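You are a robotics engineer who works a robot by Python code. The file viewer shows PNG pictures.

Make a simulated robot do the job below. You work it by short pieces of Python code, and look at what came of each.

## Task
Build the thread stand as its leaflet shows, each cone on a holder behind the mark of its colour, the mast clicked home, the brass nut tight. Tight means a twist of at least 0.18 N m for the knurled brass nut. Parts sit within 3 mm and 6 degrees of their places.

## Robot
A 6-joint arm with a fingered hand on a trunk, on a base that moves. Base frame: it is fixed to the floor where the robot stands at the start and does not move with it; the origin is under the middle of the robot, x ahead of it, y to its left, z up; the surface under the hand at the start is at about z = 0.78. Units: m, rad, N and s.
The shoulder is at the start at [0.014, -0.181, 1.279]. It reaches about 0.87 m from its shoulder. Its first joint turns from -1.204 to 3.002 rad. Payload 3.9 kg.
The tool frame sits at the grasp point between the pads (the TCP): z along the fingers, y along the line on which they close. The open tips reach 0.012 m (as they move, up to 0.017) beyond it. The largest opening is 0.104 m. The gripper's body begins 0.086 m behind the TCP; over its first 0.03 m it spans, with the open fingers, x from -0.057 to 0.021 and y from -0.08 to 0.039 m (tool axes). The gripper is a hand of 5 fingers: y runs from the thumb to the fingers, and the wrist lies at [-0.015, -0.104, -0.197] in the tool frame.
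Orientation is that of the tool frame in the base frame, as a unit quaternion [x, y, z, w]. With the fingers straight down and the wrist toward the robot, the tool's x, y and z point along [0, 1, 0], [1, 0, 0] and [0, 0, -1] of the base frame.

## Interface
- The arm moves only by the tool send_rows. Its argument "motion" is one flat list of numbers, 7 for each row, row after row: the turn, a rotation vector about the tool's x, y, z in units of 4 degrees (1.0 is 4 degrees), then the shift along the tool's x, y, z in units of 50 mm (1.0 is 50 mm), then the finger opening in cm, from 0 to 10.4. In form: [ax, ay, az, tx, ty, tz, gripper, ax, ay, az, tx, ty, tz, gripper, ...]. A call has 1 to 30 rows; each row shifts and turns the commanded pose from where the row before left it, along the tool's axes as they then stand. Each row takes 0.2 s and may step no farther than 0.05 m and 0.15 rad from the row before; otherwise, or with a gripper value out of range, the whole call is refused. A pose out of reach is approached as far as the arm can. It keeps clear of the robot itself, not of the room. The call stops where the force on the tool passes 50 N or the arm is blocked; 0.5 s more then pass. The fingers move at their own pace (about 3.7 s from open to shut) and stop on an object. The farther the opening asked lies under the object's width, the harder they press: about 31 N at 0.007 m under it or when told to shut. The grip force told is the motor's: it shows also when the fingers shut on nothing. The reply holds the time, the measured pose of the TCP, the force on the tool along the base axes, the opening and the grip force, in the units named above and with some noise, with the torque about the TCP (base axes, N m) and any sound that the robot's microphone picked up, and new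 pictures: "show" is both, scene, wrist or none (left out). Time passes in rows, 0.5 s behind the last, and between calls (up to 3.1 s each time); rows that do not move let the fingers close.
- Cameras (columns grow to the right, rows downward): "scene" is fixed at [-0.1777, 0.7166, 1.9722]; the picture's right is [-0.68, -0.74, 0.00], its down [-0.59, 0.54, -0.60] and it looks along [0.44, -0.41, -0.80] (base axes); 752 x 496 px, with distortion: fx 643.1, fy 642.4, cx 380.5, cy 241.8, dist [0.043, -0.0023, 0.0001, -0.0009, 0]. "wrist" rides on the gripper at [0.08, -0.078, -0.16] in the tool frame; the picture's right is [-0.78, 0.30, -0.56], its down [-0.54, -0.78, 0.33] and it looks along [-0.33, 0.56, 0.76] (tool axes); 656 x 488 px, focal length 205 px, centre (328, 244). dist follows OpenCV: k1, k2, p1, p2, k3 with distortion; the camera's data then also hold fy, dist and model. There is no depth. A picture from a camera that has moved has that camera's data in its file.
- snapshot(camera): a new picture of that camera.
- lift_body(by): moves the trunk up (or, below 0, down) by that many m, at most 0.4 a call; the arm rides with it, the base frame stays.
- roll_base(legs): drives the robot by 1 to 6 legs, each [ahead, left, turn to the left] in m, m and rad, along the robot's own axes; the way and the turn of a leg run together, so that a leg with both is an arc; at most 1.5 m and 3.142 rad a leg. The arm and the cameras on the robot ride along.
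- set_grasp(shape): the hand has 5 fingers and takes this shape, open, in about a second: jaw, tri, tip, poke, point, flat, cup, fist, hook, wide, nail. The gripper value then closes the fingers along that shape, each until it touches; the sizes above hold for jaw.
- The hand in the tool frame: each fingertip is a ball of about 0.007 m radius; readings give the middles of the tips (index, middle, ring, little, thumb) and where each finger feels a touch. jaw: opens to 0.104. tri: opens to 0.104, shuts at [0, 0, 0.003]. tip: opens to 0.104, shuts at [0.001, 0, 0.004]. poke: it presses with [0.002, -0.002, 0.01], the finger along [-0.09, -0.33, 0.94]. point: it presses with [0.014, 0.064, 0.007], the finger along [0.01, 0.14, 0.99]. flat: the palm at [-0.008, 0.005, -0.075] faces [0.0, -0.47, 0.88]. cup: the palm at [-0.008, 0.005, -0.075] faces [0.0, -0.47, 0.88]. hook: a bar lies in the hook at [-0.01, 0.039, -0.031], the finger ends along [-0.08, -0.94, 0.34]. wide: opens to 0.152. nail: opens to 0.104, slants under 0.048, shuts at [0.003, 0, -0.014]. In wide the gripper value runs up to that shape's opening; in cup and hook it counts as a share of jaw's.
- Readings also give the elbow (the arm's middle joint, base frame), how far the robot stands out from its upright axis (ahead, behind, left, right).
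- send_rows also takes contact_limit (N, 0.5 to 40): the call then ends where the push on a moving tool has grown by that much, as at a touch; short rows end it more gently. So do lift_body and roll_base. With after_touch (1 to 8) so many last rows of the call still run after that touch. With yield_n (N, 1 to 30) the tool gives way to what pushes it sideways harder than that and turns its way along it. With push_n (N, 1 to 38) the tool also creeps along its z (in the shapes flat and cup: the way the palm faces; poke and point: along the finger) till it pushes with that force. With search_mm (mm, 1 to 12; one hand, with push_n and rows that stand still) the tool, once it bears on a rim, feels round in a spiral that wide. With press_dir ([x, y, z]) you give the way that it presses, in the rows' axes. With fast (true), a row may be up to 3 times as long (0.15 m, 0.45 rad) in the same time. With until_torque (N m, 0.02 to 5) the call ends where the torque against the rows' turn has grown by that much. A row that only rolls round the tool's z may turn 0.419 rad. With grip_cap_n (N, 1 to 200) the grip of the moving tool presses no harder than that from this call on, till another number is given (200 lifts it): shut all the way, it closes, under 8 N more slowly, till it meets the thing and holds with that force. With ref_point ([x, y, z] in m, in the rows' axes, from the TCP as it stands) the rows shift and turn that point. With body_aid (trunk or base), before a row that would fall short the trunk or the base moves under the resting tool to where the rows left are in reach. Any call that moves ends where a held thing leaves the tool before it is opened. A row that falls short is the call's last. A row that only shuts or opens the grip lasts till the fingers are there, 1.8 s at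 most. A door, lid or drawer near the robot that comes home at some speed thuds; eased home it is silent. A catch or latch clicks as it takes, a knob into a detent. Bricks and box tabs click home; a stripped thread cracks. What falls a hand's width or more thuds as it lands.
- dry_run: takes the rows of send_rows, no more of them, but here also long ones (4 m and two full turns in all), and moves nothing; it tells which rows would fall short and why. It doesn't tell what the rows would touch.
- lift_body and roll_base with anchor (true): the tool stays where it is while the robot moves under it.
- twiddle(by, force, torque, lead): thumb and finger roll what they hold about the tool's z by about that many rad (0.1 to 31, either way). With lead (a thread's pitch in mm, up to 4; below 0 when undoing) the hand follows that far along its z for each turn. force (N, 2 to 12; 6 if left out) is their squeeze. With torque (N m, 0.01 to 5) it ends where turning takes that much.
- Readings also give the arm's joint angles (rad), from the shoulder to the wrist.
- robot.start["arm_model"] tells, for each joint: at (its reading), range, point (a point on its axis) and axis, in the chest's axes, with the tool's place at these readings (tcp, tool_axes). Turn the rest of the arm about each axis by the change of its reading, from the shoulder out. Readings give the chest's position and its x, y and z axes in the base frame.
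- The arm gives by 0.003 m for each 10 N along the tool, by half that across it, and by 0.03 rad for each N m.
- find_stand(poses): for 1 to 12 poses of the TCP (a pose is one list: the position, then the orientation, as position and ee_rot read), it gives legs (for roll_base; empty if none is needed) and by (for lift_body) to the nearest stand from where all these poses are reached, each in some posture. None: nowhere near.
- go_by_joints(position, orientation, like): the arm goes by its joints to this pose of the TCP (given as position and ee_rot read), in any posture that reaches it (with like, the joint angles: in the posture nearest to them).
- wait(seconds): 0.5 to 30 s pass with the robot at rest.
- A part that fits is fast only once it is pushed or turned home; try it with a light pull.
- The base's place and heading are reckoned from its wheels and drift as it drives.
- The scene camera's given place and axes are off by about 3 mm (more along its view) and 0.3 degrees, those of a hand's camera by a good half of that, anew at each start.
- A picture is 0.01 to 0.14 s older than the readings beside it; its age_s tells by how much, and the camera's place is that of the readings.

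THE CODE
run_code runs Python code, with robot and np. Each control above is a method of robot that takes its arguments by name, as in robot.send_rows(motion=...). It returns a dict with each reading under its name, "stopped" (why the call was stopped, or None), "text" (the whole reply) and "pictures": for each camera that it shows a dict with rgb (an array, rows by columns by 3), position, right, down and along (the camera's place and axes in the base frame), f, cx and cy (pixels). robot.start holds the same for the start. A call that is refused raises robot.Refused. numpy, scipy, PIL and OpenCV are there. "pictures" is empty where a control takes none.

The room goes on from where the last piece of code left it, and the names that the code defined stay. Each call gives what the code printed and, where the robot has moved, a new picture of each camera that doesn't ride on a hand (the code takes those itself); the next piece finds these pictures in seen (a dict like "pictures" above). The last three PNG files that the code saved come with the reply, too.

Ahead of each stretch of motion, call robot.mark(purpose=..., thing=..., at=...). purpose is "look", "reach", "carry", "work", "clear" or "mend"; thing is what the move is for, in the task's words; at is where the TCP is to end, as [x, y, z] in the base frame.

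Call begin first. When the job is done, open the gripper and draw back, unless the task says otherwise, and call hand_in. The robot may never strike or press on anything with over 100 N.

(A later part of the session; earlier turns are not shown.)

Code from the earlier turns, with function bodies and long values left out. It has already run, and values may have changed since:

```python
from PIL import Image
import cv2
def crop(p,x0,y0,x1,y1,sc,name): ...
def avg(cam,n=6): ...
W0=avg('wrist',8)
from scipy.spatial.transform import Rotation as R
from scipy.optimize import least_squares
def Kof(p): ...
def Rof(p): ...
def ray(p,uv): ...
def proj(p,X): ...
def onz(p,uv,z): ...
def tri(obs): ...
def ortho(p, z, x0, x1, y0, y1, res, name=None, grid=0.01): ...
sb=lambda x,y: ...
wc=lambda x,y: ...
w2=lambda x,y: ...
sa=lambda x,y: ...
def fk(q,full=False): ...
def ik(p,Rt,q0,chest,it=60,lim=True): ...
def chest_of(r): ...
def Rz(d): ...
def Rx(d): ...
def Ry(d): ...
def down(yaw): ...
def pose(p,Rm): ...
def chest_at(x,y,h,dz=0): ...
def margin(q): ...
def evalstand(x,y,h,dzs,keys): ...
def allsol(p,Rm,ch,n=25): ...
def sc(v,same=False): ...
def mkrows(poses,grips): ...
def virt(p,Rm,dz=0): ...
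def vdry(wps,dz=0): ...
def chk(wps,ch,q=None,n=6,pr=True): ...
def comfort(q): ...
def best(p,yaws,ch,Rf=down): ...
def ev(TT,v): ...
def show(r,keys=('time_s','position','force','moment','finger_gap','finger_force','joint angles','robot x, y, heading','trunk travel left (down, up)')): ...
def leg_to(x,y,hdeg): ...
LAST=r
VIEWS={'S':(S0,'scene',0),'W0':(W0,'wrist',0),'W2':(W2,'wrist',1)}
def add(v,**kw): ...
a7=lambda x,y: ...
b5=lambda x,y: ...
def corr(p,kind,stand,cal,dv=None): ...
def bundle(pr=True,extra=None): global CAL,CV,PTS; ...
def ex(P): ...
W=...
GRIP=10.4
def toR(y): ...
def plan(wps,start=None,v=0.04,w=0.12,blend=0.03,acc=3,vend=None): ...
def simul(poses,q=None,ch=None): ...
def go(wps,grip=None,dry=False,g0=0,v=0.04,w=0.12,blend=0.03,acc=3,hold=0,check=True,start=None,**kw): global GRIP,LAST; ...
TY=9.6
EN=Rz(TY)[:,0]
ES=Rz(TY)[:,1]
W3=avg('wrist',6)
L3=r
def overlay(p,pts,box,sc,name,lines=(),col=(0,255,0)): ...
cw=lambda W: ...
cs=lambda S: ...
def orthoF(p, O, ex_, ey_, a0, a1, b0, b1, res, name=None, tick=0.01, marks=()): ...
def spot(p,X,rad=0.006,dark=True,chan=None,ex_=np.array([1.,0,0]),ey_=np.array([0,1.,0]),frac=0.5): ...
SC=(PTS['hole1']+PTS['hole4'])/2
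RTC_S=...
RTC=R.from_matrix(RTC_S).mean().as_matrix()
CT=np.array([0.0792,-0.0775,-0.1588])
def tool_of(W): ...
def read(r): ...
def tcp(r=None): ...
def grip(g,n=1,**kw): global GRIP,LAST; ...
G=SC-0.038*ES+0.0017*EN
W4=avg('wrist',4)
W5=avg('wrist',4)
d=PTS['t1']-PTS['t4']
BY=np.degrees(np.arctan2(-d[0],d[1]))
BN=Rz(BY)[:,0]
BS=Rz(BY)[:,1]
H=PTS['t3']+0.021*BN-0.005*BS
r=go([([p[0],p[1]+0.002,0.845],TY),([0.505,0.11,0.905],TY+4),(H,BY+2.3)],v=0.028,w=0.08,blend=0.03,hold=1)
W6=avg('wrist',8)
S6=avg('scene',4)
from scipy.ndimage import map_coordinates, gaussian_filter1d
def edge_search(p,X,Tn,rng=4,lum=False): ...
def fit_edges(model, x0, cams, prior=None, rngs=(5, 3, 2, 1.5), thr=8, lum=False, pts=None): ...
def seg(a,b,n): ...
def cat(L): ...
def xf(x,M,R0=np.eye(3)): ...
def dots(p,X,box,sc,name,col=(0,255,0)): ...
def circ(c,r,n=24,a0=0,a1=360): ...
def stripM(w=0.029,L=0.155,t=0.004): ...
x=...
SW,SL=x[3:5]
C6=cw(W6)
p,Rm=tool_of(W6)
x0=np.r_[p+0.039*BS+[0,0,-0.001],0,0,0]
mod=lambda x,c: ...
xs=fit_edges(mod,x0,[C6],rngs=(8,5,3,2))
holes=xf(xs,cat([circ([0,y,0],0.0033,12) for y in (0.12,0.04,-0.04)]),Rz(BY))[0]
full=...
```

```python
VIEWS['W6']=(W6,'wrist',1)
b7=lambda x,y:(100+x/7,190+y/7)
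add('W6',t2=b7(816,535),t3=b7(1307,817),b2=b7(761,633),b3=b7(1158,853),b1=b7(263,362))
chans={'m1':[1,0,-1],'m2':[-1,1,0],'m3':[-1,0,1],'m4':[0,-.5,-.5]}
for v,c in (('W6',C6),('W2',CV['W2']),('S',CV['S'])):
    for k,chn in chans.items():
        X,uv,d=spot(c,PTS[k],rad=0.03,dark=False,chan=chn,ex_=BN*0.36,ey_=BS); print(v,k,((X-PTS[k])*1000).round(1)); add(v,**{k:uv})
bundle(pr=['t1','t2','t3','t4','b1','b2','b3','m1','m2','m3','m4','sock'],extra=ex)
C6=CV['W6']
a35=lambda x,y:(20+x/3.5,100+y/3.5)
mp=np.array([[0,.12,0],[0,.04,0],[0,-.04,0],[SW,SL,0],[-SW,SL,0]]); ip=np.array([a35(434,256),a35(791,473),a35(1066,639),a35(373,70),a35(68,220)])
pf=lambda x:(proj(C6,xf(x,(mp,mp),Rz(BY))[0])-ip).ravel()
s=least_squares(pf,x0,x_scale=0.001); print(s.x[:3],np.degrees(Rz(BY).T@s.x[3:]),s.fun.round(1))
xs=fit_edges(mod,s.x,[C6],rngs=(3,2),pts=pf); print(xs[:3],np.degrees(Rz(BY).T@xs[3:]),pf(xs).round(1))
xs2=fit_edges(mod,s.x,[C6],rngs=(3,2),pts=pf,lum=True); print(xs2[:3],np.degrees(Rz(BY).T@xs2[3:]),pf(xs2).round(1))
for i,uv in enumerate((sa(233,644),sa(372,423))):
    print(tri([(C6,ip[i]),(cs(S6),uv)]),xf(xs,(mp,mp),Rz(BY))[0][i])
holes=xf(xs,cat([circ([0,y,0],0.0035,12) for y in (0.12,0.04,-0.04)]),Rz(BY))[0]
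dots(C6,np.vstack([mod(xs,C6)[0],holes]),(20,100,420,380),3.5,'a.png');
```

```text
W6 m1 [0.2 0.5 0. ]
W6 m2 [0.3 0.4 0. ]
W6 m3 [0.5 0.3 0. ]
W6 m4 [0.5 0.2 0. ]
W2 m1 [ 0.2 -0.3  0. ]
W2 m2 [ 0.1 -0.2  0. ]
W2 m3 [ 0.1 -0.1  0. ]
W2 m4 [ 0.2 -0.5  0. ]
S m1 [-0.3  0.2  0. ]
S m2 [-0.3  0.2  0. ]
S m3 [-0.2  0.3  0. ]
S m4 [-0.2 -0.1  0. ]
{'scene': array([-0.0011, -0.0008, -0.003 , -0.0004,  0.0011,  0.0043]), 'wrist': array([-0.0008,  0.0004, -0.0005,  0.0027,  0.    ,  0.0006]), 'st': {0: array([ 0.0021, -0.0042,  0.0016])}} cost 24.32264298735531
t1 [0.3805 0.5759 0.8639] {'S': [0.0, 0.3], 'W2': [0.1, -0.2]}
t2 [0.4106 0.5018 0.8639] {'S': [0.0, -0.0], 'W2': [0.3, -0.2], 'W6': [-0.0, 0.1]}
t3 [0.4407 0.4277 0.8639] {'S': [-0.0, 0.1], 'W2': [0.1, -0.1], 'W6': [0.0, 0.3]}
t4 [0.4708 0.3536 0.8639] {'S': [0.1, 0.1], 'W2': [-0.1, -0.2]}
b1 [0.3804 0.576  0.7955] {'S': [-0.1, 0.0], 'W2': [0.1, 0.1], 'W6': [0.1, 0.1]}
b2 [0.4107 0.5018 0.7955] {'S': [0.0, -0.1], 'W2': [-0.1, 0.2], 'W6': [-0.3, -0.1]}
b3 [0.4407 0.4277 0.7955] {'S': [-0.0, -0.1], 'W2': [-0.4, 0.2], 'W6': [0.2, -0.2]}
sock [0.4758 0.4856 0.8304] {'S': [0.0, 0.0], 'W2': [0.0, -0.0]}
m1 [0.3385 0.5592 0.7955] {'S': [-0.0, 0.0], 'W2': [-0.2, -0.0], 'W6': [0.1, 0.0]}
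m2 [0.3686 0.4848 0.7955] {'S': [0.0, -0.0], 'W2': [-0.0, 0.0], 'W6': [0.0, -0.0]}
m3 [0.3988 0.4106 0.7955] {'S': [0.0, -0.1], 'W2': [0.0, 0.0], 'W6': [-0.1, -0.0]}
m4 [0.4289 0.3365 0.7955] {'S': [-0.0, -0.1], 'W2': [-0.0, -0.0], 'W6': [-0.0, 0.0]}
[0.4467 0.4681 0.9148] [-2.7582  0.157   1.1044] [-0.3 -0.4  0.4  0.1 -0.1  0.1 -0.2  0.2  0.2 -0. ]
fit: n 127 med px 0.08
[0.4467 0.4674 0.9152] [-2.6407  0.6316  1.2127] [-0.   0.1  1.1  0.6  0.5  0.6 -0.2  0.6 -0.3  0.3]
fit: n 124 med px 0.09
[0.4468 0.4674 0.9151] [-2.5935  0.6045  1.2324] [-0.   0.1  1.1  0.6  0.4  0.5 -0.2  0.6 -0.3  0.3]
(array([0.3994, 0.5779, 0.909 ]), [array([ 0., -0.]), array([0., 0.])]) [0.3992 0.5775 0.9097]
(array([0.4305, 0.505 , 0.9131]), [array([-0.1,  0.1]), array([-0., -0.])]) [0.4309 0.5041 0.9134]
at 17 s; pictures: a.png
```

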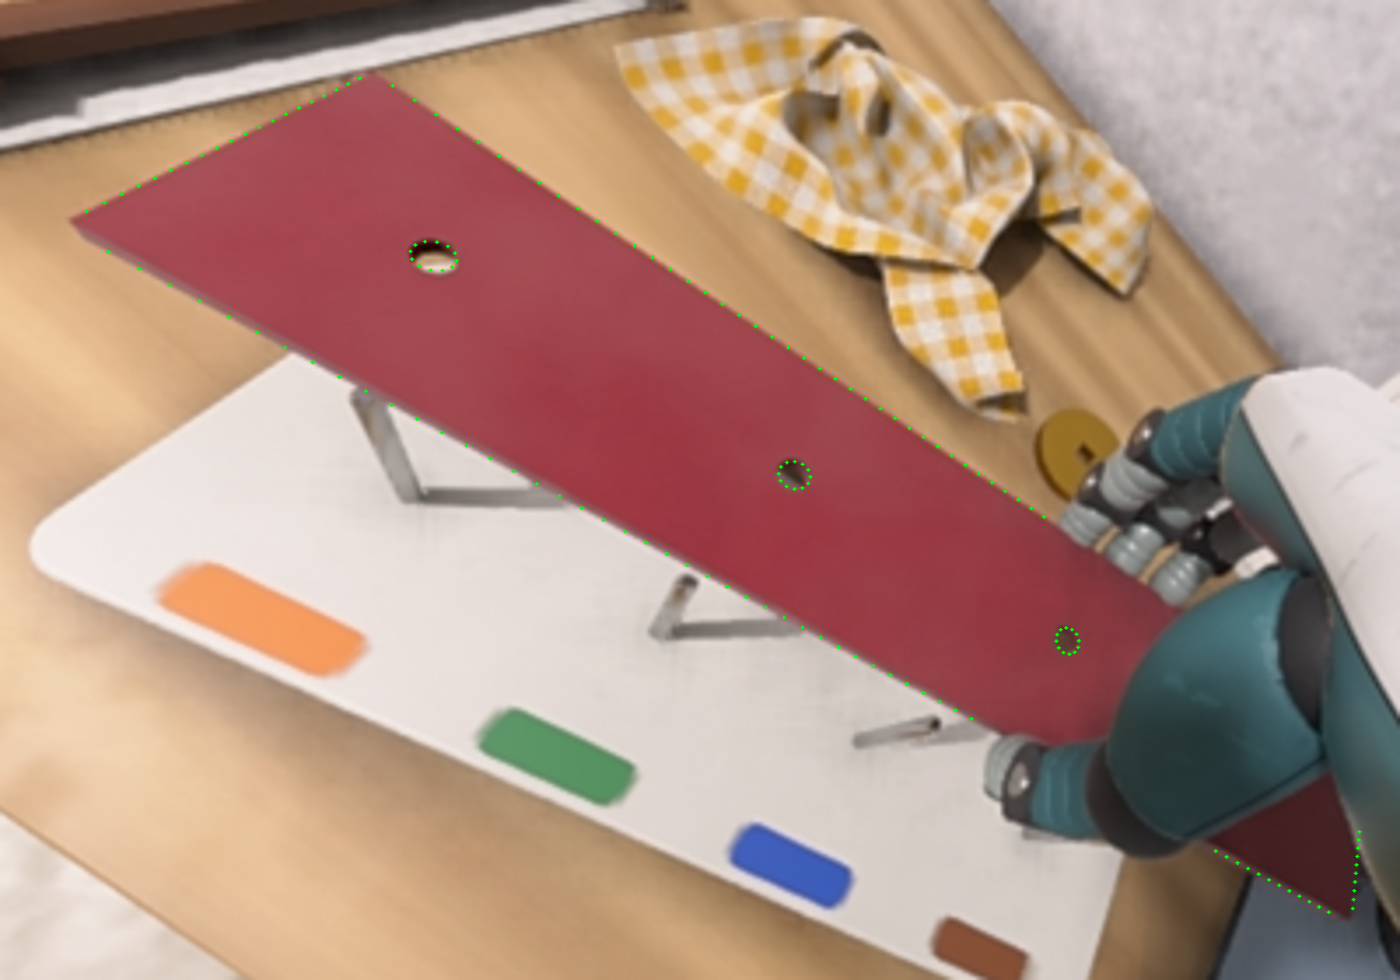

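```python
d=PTS['t1']-PTS['t4']; BY=np.degrees(np.arctan2(-d[0],d[1])); BN=Rz(BY)[:,0]; BS=Rz(BY)[:,1]; print(BY)
PC=(PTS['t1']+PTS['t4'])/2; PC[2]=0
xs=fit_edges(mod,xs,[C6],rngs=(2,))
def retarget(tool,obj,des):
    D=des[1]@obj[1].T; return des[0]+D@(tool[0]-obj[0]),D@tool[1]
def objpose(x,R0): return x[:3].copy(),R.from_rotvec(x[3:6]).as_matrix()@R0
tg=retarget(tool_of(W6),objpose(xs,Rz(BY)),(PC+[0,0,0.876],Rz(BY)))
r=go([(tg[0]+[0,0,0.015],tg[1]),tg],v=0.012,blend=0.01,acc=2,hold=1)
def marks_off(c):
    o=[]
    for k,chn in chans.items():
        X,uv,d=spot(c,PTS[k],rad=0.03,dark=False,chan=chn,ex_=BN*0.36,ey_=BS); o.append([(X-PTS[k])@BN,(X-PTS[k])@BS])
    o=np.array(o); print('marks off (n,s) mm',(o*1000).round(1).tolist()); return o
def strip_look(z,name='a.png'):
    global xs,W,C
    W=avg('wrist',6); C=cw(W)
    xs=fit_edges(mod,np.r_[PC+[0,0,z],0,0,0],[C],rngs=(6,4,3,2))
    print('strip (n,s,z)',(Rz(BY).T@(xs[:3]-PC)*1000).round(1),'deg',np.degrees(Rz(BY).T@xs[3:]).round(2))
    marks_off(C)
    holes=xf(xs,cat([circ([0,y,0],0.0035,12) for y in (0.12,0.04,-0.04)]),Rz(BY))[0]
    dots(C,np.vstack([mod(xs,C)[0],holes,[PTS[k] for k in ('t1','t2','t3','b1','b2','b3')]]),(0,90,420,400),3.3,name)
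strip_look(0.876)
```

```text
22.10269088804182
fit: n 117 med px 0.09
rows 7 err 0.0001 min [ 0.41 -0.14  0.    1.28 -0.3  -1.18  0.27] max [ 0.51 -0.12  0.    1.32 -0.27 -1.06  0.33] dq 0.03 end [ 0.41 -0.14  0.    1.29 -0.3  -1.06  0.33]
stopped: None {'time_s': 19.0, 'position': [0.4417, 0.4282, 0.8754], 'force': [-0.4, 0.4, -0.6], 'moment': [-0.05, 0.0, -0.02], 'finger_gap': 0.0511, 'finger_force': 14.0, 'joint angles': [0.408, -0.141, 0.0, 1.292, -0.304, -1.059, 0.326], 'robot x, y, heading': [-0.1392, 0.2287, 0.648], 'trunk travel left (down, up)': [-0.442, 0.015]}
  extra: {'touch': [[0.0066, 0.0271, 0.004], [-0.011, 0.028, 0.0044], [-0.027, 0.0269, -0.0008], None, [0.0001, -0.0298, 0.0032]], "joints allow a turn about the tool's z of": [1.396, -1.745]}
  off target mm [ 0.9 -1.6 -0.8] deg [-0.08 -0.14  0.03]
fit: n 122 med px 0.10
strip (n,s,z) [  0.1  -1.3 875.6] deg [ 0.4  -0.66 -0.04]
marks off (n,s) mm [[0.2, -1.3], [0.1, -1.4], [0.2, -1.5], [0.2, -3.6]]
at 19 s; pictures: scene, a.png
```

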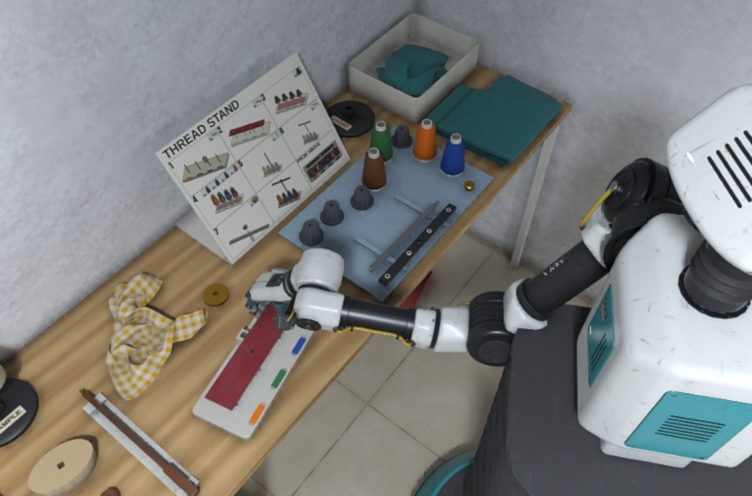

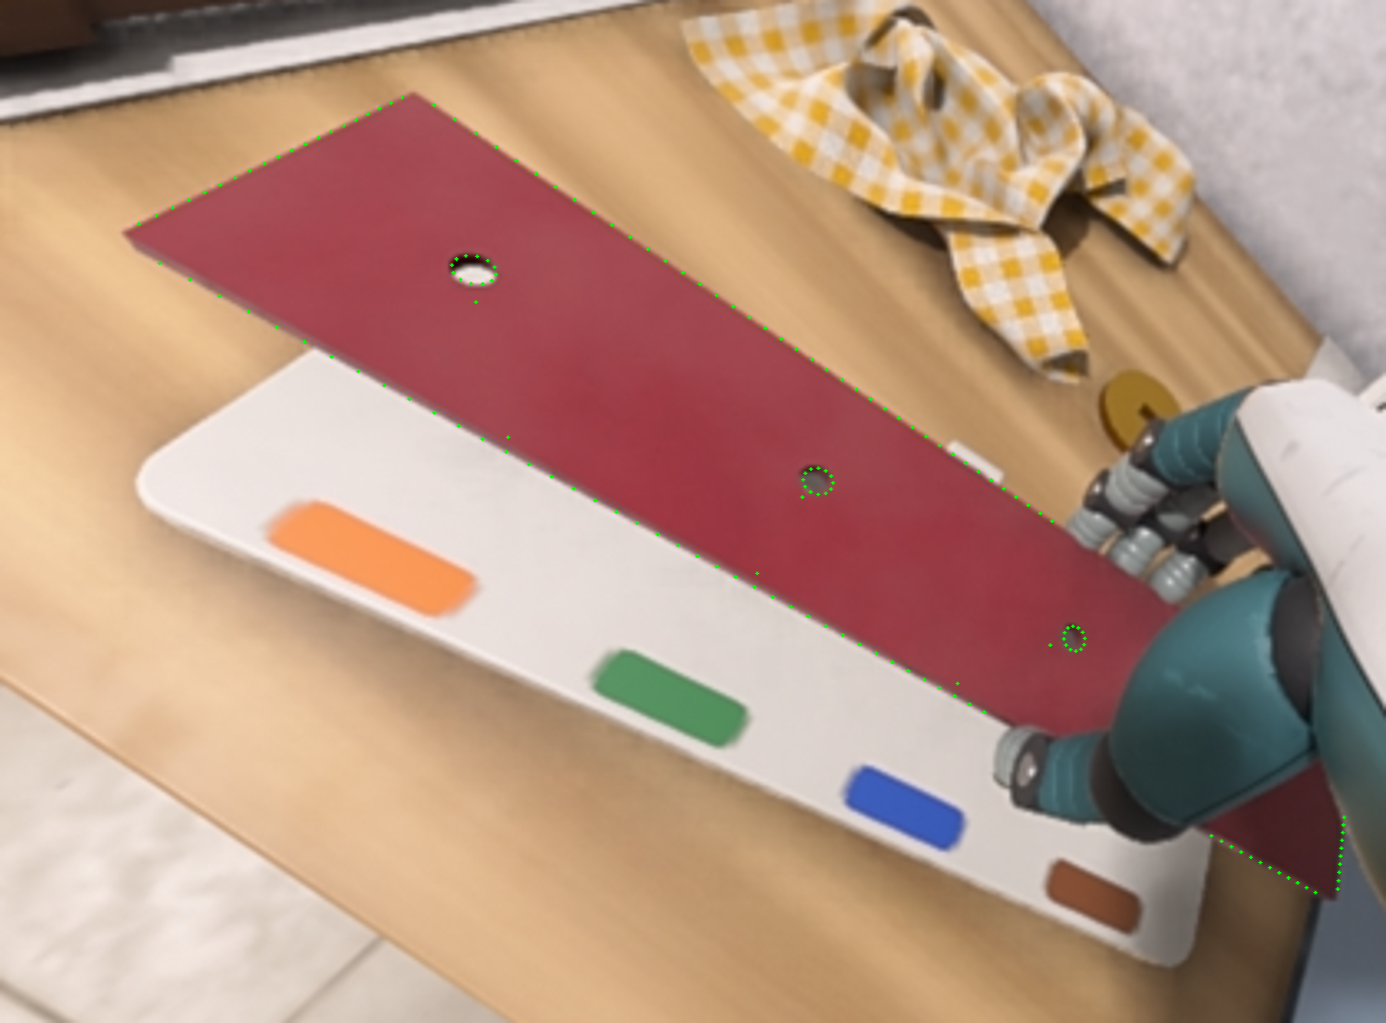

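```python
def rel(d,rot=None,**kw):
    p,Rm=tcp(); R1=Rm if rot is None else R.from_rotvec(np.radians(rot)).as_matrix()@Rm
    return go([(p+np.array(d),R1)],start=(p,Rm),**kw)
r=rel([0,0,-0.016],v=0.003,acc=1,contact_limit=2.5,check=False)
strip_look(0.860)
Sx=avg('scene',3); crop(Sx,180,265,345,450,5,'b.png')
```

```text
stopped: None {'time_s': 20.5, 'position': [0.4394, 0.4292, 0.8593], 'force': [0.0, -0.9, -0.2], 'moment': [0.01, -0.02, 0.0], 'finger_gap': 0.0511, 'finger_force': 13.3, 'joint angles': [0.403, -0.14, 0.0, 1.25, -0.309, -1.014, 0.342], 'robot x, y, heading': [-0.1392, 0.2287, 0.648], 'trunk travel left (down, up)': [-0.442, 0.015]}
  extra: {'touch': [[0.006, 0.028, 0.0034], [-0.0105, 0.0276, 0.0039], [-0.0269, 0.0284, -0.0003], None, [-0.0001, -0.0301, 0.0025]], "joints allow a turn about the tool's z of": [1.396, -1.571]}
  off target mm [-3.4  0.9  0.1] deg [ 0.06  0.13 -0.02]
fit: n 119 med px 0.11
strip (n,s,z) [ -2.8   0.5 859.8] deg [ 0.43 -0.2   0.28]
marks off (n,s) mm [[-1.6, 0.6], [-1.7, 0.7], [-1.7, 0.8], [-1.9, -1.4]]
at 21 s; pictures: scene, a.png, b.png
```

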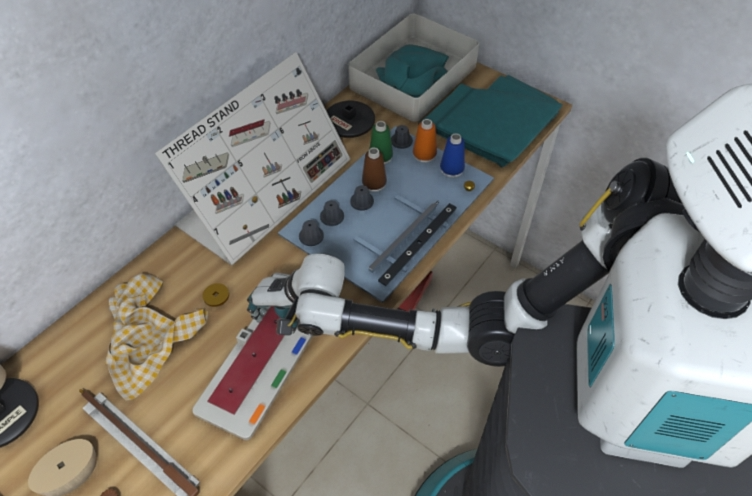

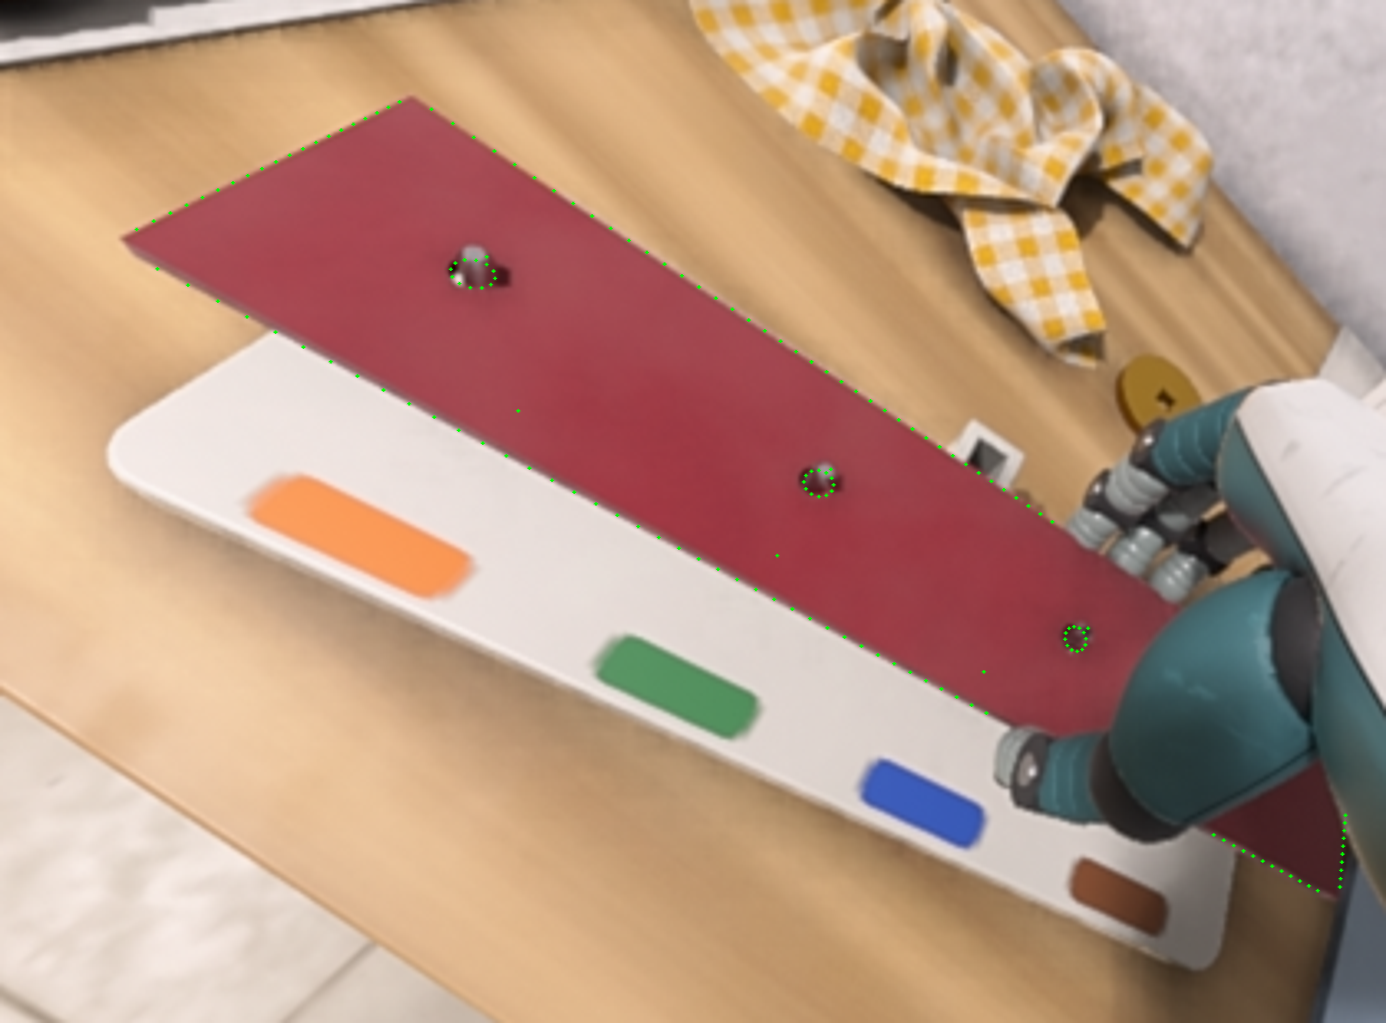

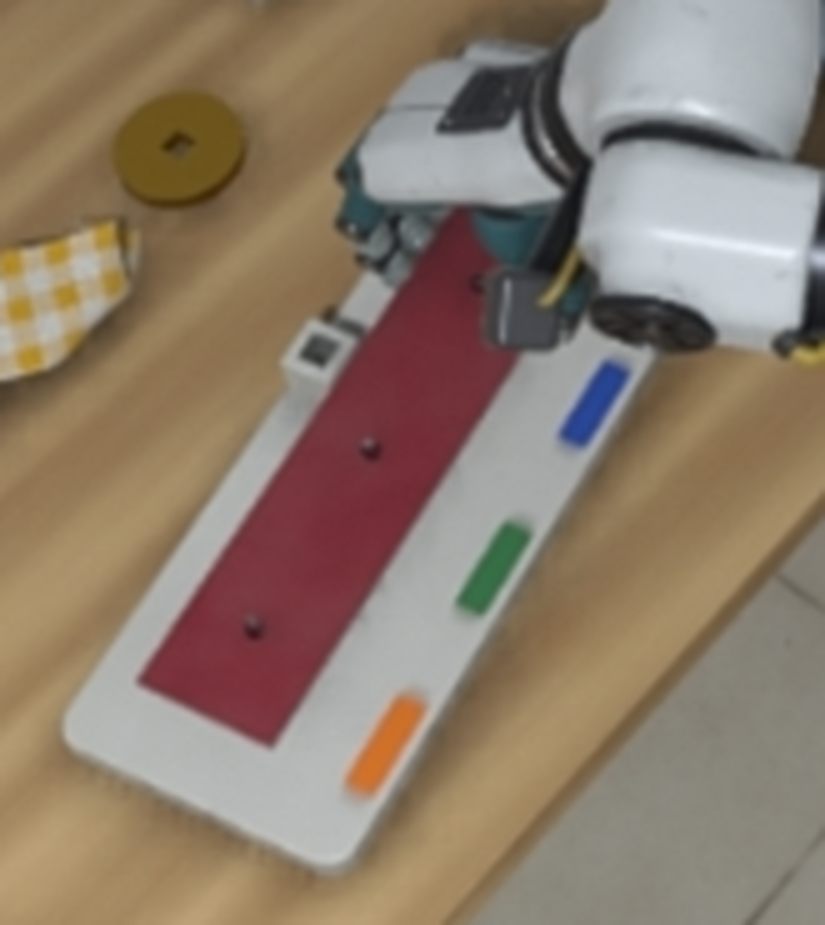

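```python
r=rel(0.0012*BN+[0,0,-0.051],rot=[0,0,-0.2],v=0.005,acc=1,contact_limit=4,check=False)
if not r['stopped'] or r['position'][2]<0.812:
    robot.mark(purpose='clear',thing='red strip',at=[0.441,0.428,0.90])
    grip(6.8)
strip_look(0.7995)
```

```text
stopped: None {'time_s': 23.2, 'position': [0.4405, 0.4292, 0.8097], 'force': [1.2, -1.4, -0.2], 'moment': [-0.01, -0.04, 0.03], 'finger_gap': 0.0504, 'finger_force': 13.8, 'joint angles': [0.415, -0.126, 0.0, 1.056, -0.34, -0.843, 0.419], 'robot x, y, heading': [-0.1392, 0.2287, 0.648], 'trunk travel left (down, up)': [-0.442, 0.015]}
  extra: {'touch': [[0.0058, 0.0274, 0.004], [-0.0101, 0.0279, 0.0047], [-0.0275, 0.0284, 0.0003], None, [0.0007, -0.03, 0.0031]], "joints allow a turn about the tool's z of": [1.047, -1.396]}
  off target mm [ 1.2 -0.1  0.8] deg [-0.03 -0.07 -0.11]
stopped: None {'time_s': 24.5, 'position': [0.4396, 0.4295, 0.809], 'force': [0.7, 1.1, 0.2], 'moment': [0.04, 0.01, -0.02], 'finger_gap': 0.0685, 'finger_force': 0.1, 'joint angles': [0.415, -0.126, 0.0, 1.054, -0.34, -0.841, 0.421], 'robot x, y, heading': [-0.1392, 0.2287, 0.648], 'trunk travel left (down, up)': [-0.442, 0.015]}
  extra: {'mean force': [0.16, -0.5, 0.43], "joints allow a turn about the tool's z of": [1.047, -1.396]}
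  tips [[0.0062, 0.0413, 0.0041], [-0.0107, 0.0414, 0.0042], [-0.0271, 0.0415, 0.0009], [-0.0417, 0.0434, -0.0131], [0.0003, -0.0418, 0.0028]]
fit: n 119 med px 0.01
strip (n,s,z) [ -0.2  -0.6 801.3] deg [ 0.07 -0.02 -0.19]
marks off (n,s) mm [[0.1, -0.9], [0.1, -1.1], [-1.4, 6.5], [0.0, -3.1]]
at 25 s; pictures: scene, a.png
```

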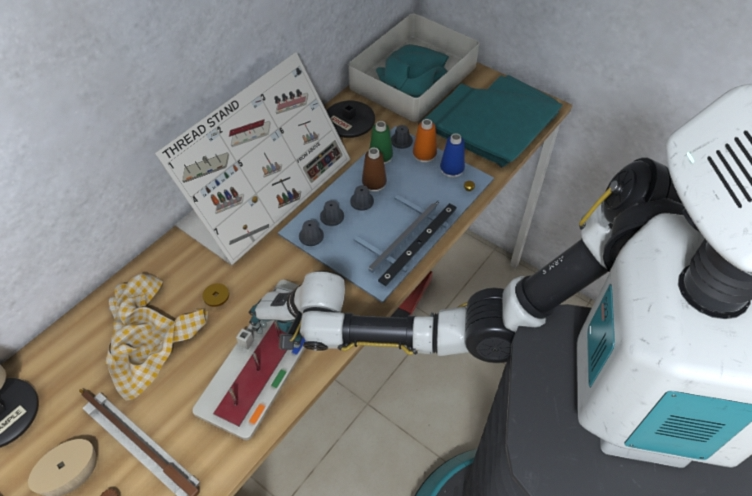

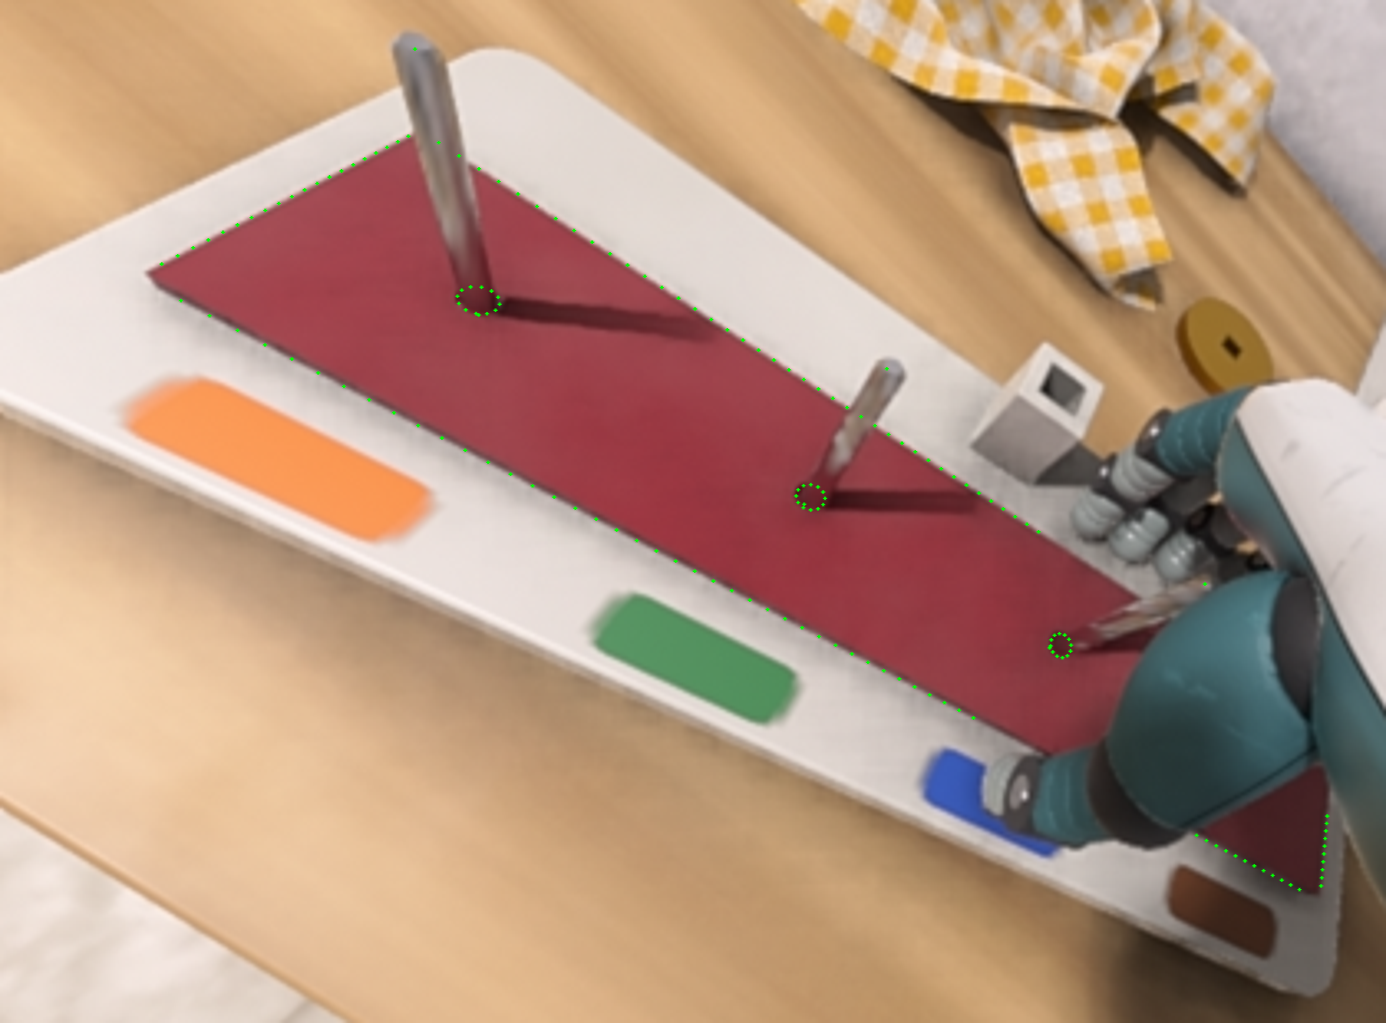

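```python
W7=avg('wrist',8); C7=cw(W7); XS7=xs.copy()
ZP=0.7955
orthoF(C7,PC+[0,0,ZP+0.0015],-BS,BN,-0.185,0.185,-0.07,0.085,0.00025,'a.png')
orthoF(C7,PC+[0,0,0.8315],-BS,BN,-0.03,0.03,0.025,0.08,0.00008,'b.png',tick=0.005)
orthoF(CV['S'],PC+[0,0,ZP],-BS,BN,-0.185,0.185,-0.07,0.085,0.00025,'c.png');
```

```text
at 25 s; pictures: a.png, b.png, c.png
```

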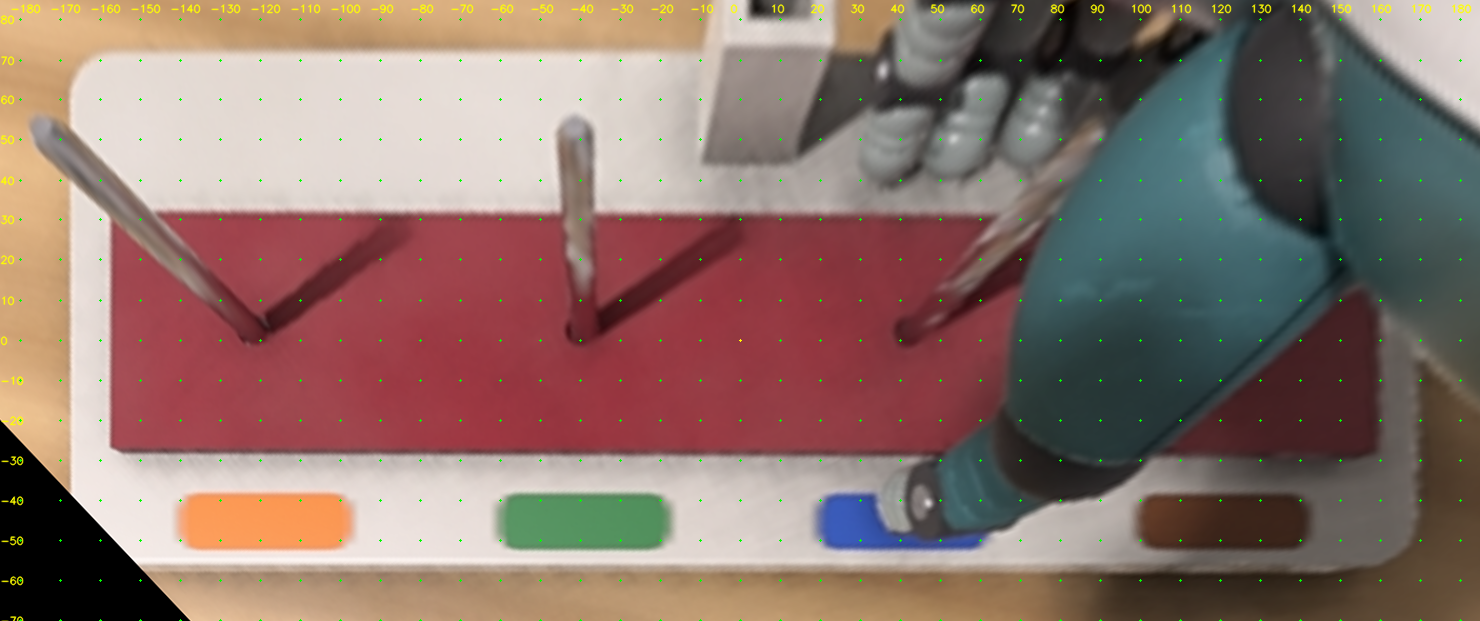

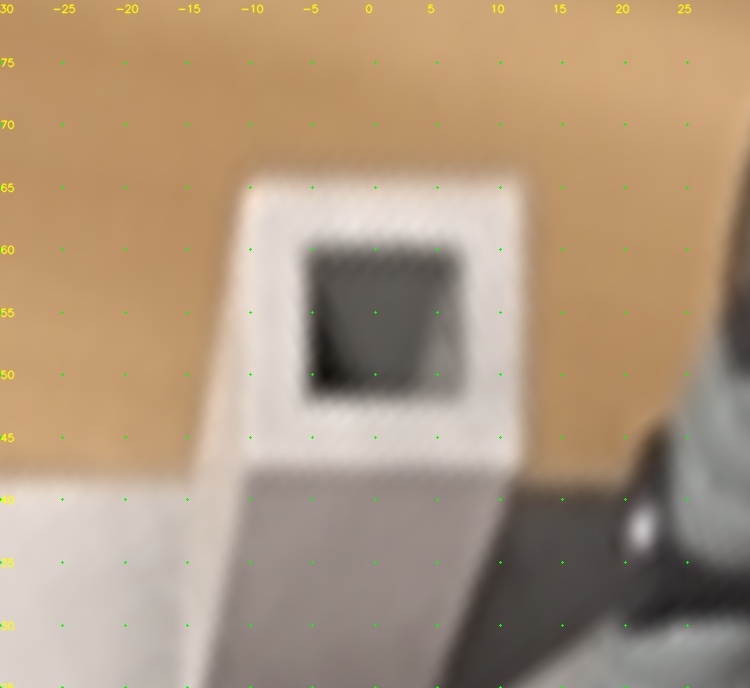

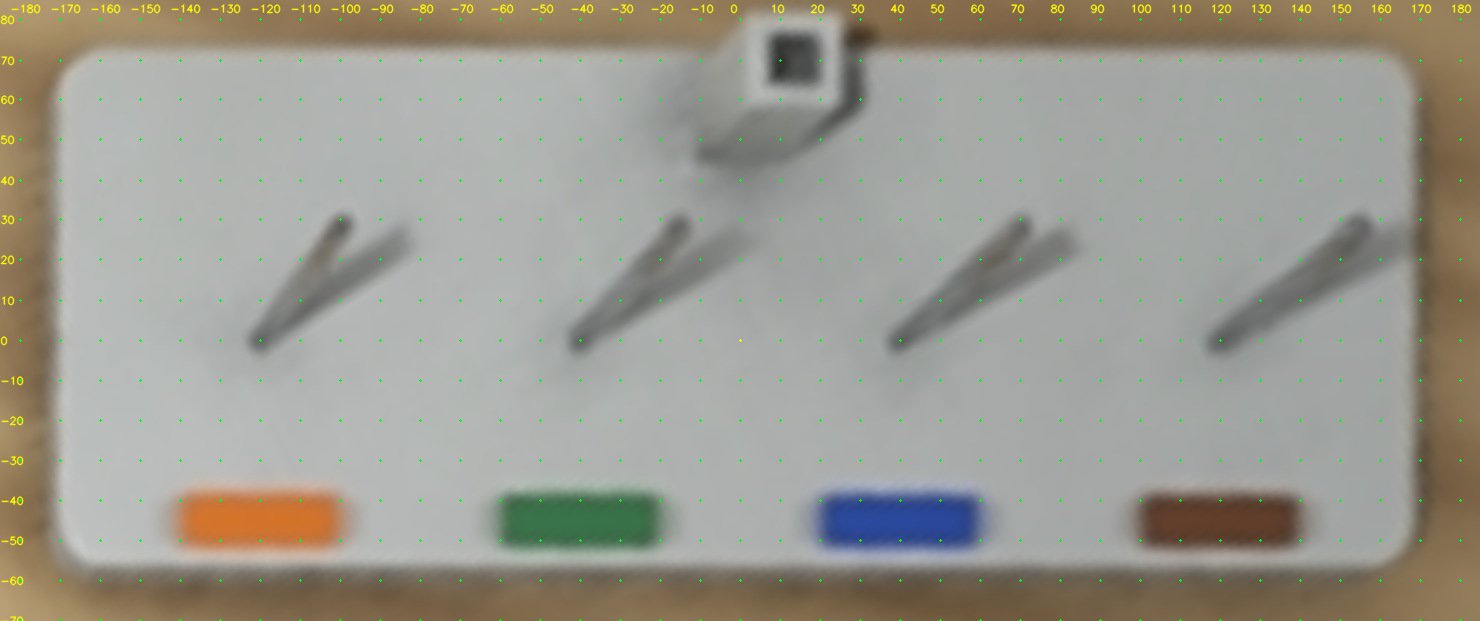

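```python
def movecam(c,x):
    q=dict(c); q['position']=c['position']+x[:3]; Rc=R.from_rotvec(x[3:6]).as_matrix()@Rof(c); q['right'],q['down'],q['along']=Rc.T; return q
SP=dict(mn=-0.0452,mw=0.0068,ml=0.0212,back=0.072,left=0.169,pr=0.0025,sn=0.0545,sz=0.035,si=0.0063,so=0.0113)
def sil(c0,c1,r0,r1,cam,n):
    c0=np.array(c0,float);c1=np.array(c1,float); ax=c1-c0; L=np.linalg.norm(ax); ax/=L
    v=cam-c0; h=v@ax; u=v-h*ax; D=np.linalg.norm(u); u/=D; w=np.cross(ax,u)
    cs_=np.clip((r0+(r1-r0)*h/L)/D,-0.99,0.99); sn=np.sqrt(1-cs_**2)
    return [seg(c0+r0*(cs_*u+sg*sn*w),c1+r1*(cs_*u+sg*sn*w),n) for sg in (1,-1)]
PS=(0.12,0.04,-0.04,-0.12)
def standM(c,P=None,pins=(0,1,2,3),sock=True):
    P=P or SP; O=PC+[0,0,ZP]; cam=Rz(BY).T@(c['position']-O); L=[]
    for s in PS:
        for sg in (1,-1):
            L.append(seg([P['mn']+sg*P['mw'],s-0.015,0],[P['mn']+sg*P['mw'],s+0.015,0],8))
            L.append(seg([P['mn']-0.003,s+sg*P['ml'],0],[P['mn']+0.003,s+sg*P['ml'],0],4))
    L.append(seg([P['back'],-0.15,0],[P['back'],0.15,0],30)); L.append(seg([-0.04,P['left'],0],[0.055,P['left'],0],14))
    for i in pins: L+=sil([0,PS[i],0.012],[0,PS[i],0.064],P['pr'],P['pr'],cam,10)
    if sock:
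        for sg in (1,-1):
            a=P['si'];b=a-0.002
            L.append(seg([P['sn']+sg*a,-b,P['sz']],[P['sn']+sg*a,b,P['sz']],5)); L.append(seg([P['sn']-b,sg*a,P['sz']],[P['sn']+b,sg*a,P['sz']],5))
        a=P['so'];b=a-0.002
        L.append(seg([P['sn']-a,-b,0],[P['sn']-a,b,0],5)); L.append(seg([P['sn']-a,-b,P['sz']],[P['sn']-a,b,P['sz']],5))
    return xf(np.r_[O,0,0,0],cat(L),Rz(BY))
HAND=np.array([[318,268],[320,235],[350,208],[400,200],[450,235],[525,288],[656,300],[656,488],[470,488],[445,400],[398,325],[370,350],[300,365],[285,345],[295,310],[335,300],[365,280]],np.int32)
def maskof(c,polys=()):
    m=np.zeros(c['rgb'].shape[:2],np.uint8)
    if c['f']<300: cv2.fillPoly(m,[HAND],1)
    for X in polys:
        uv=proj(c,X); uv=uv[np.abs(uv).max(1)<3000]
        if len(uv)>2: cv2.fillConvexPoly(m,cv2.convexHull(uv.astype(np.int32)),1)
    return cv2.dilate(m,np.ones((7,7),np.uint8))
def visible(c,X,m):
    uv=proj(c,X); i=np.clip(uv[:,1].astype(int),0,m.shape[0]-1); j=np.clip(uv[:,0].astype(int),0,m.shape[1]-1)
    return m[i,j]==0
x6=np.r_[0.4467,0.4674,0.9152,Rz(BY)@np.radians([-2.64,0.63,1.21])]
cams=[CV['W6'],C7,CV['W2']]; masks=[maskof(CV['W6'],[xf(x6,cat([seg([SW,-SL,0],[SW,SL,0],2),seg([-SW,-SL,-.004],[-SW,SL,-.004],2)]),Rz(BY))[0]]),maskof(C7),maskof(CV['W2'])]
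keys=list(SP); x=np.r_[[SP[k] for k in keys],np.zeros(18)]; xi=x.copy(); nk=len(keys); x[nk+6:nk+9]=[-0.0004,0.001,-0.001]
for rg in (3,2,1.5,1.2):
    cc=[movecam(c,x[nk+6*i:nk+6*i+6]) for i,c in enumerate(cams)]; P=dict(zip(keys,x))
    E=[edge_search(c,*standM(c,P),rng=rg,lum=True) for c in cc]; V=[visible(c,standM(c,P)[0],m) for c,m in zip(cc,masks)]
    def f(y):
        P=dict(zip(keys,y)); r=[]
        for i,(e,n,s) in enumerate(E):
            c=movecam(cams[i],y[nk+6*i:nk+6*i+6]); r.append(((proj(c,standM(c,P)[0])-e)*n).sum(1)*(s>8)*V[i]); r.append(y[nk+6*i:nk+6*i+6]/[.0015,.0015,.0015,.002,.002,.002]*0.5)
        return np.concatenate(r)
    s=least_squares(f,x,loss='cauchy',f_scale=0.4,x_scale=0.001); x=s.x
print({k:round(v*1000,2) for k,v in zip(keys,x)}); print((x[nk:].reshape(3,6)*1000).round(1)); print(np.median(np.abs(s.fun[s.fun!=0])))
SP=dict(zip(keys,x[:nk])); C7r=movecam(C7,x[nk+6:nk+12])
dots(C7r,standM(C7r)[0],(0,90,420,400),3.3,'a.png')
# holder model: origin at the top's middle
HP=dict(rt=0.016,rb=0.021,rf=0.027,h=0.0455,rh=0.003)
def holderM(x,c,P=None,R0=np.eye(3)):
    P=P or HP; Rm=R.from_rotvec(x[3:6]).as_matrix(); cam=Rm.T@(c['position']-x[:3]); a=np.degrees(np.arctan2(cam[1],cam[0]))
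    L=[circ([0,0,0],P['rt'],36),circ([0,0,0],P['rh'],12),circ([0,0,-P['h']],P['rf'],36,a-70,a+70),circ([0,0,-P['h']+0.003],P['rf'],10,a+85,a+125),circ([0,0,-P['h']+0.003],P['rf'],10,a-125,a-85)]
    return xf(x,cat(L))
hk=['holder1','holder2','h3']
def m3(y,c):
    P=dict(HP,rt=y[0],rf=y[1],h=y[2],rh=y[3]); return cat([holderM(np.r_[y[4+2*i:6+2*i],0.8302,0,0,0],c,P) for i in range(3)])
y=fit_edges(m3,np.r_[0.016,0.027,0.0455,0.003,np.ravel([PTS[k][:2] for k in hk])],[CV['W3']],rngs=(3,2,1.5),thr=4,lum=True); print(y)
dots(CV['W3'],m3(y,CV['W3'])[0],(170,80,350,255),6,'b.png');
```

```text
{'mn': np.float64(-45.03), 'mw': np.float64(7.02), 'ml': np.float64(22.0), 'back': np.float64(72.72), 'left': np.float64(168.95), 'pr': np.float64(2.86), 'sn': np.float64(55.4), 'sz': np.float64(33.85), 'si': np.float64(6.15), 'so': np.float64(11.47)}
[[ 0.1  0.1 -1.6 -0.1 -0.5 -0.4]
 [ 0.6  1.  -0.8  0.3  3.9  0.3]
 [ 0.2  0.3 -0.4 -0.6 -0.2  0.7]]
0.10271472110130178
fit: n 282 med px 0.10
[0.0155 0.029  0.0413 0.0028 0.607  0.2098 0.6194 0.1359 0.6062 0.0517]
at 25 s; pictures: a.png, b.png
```

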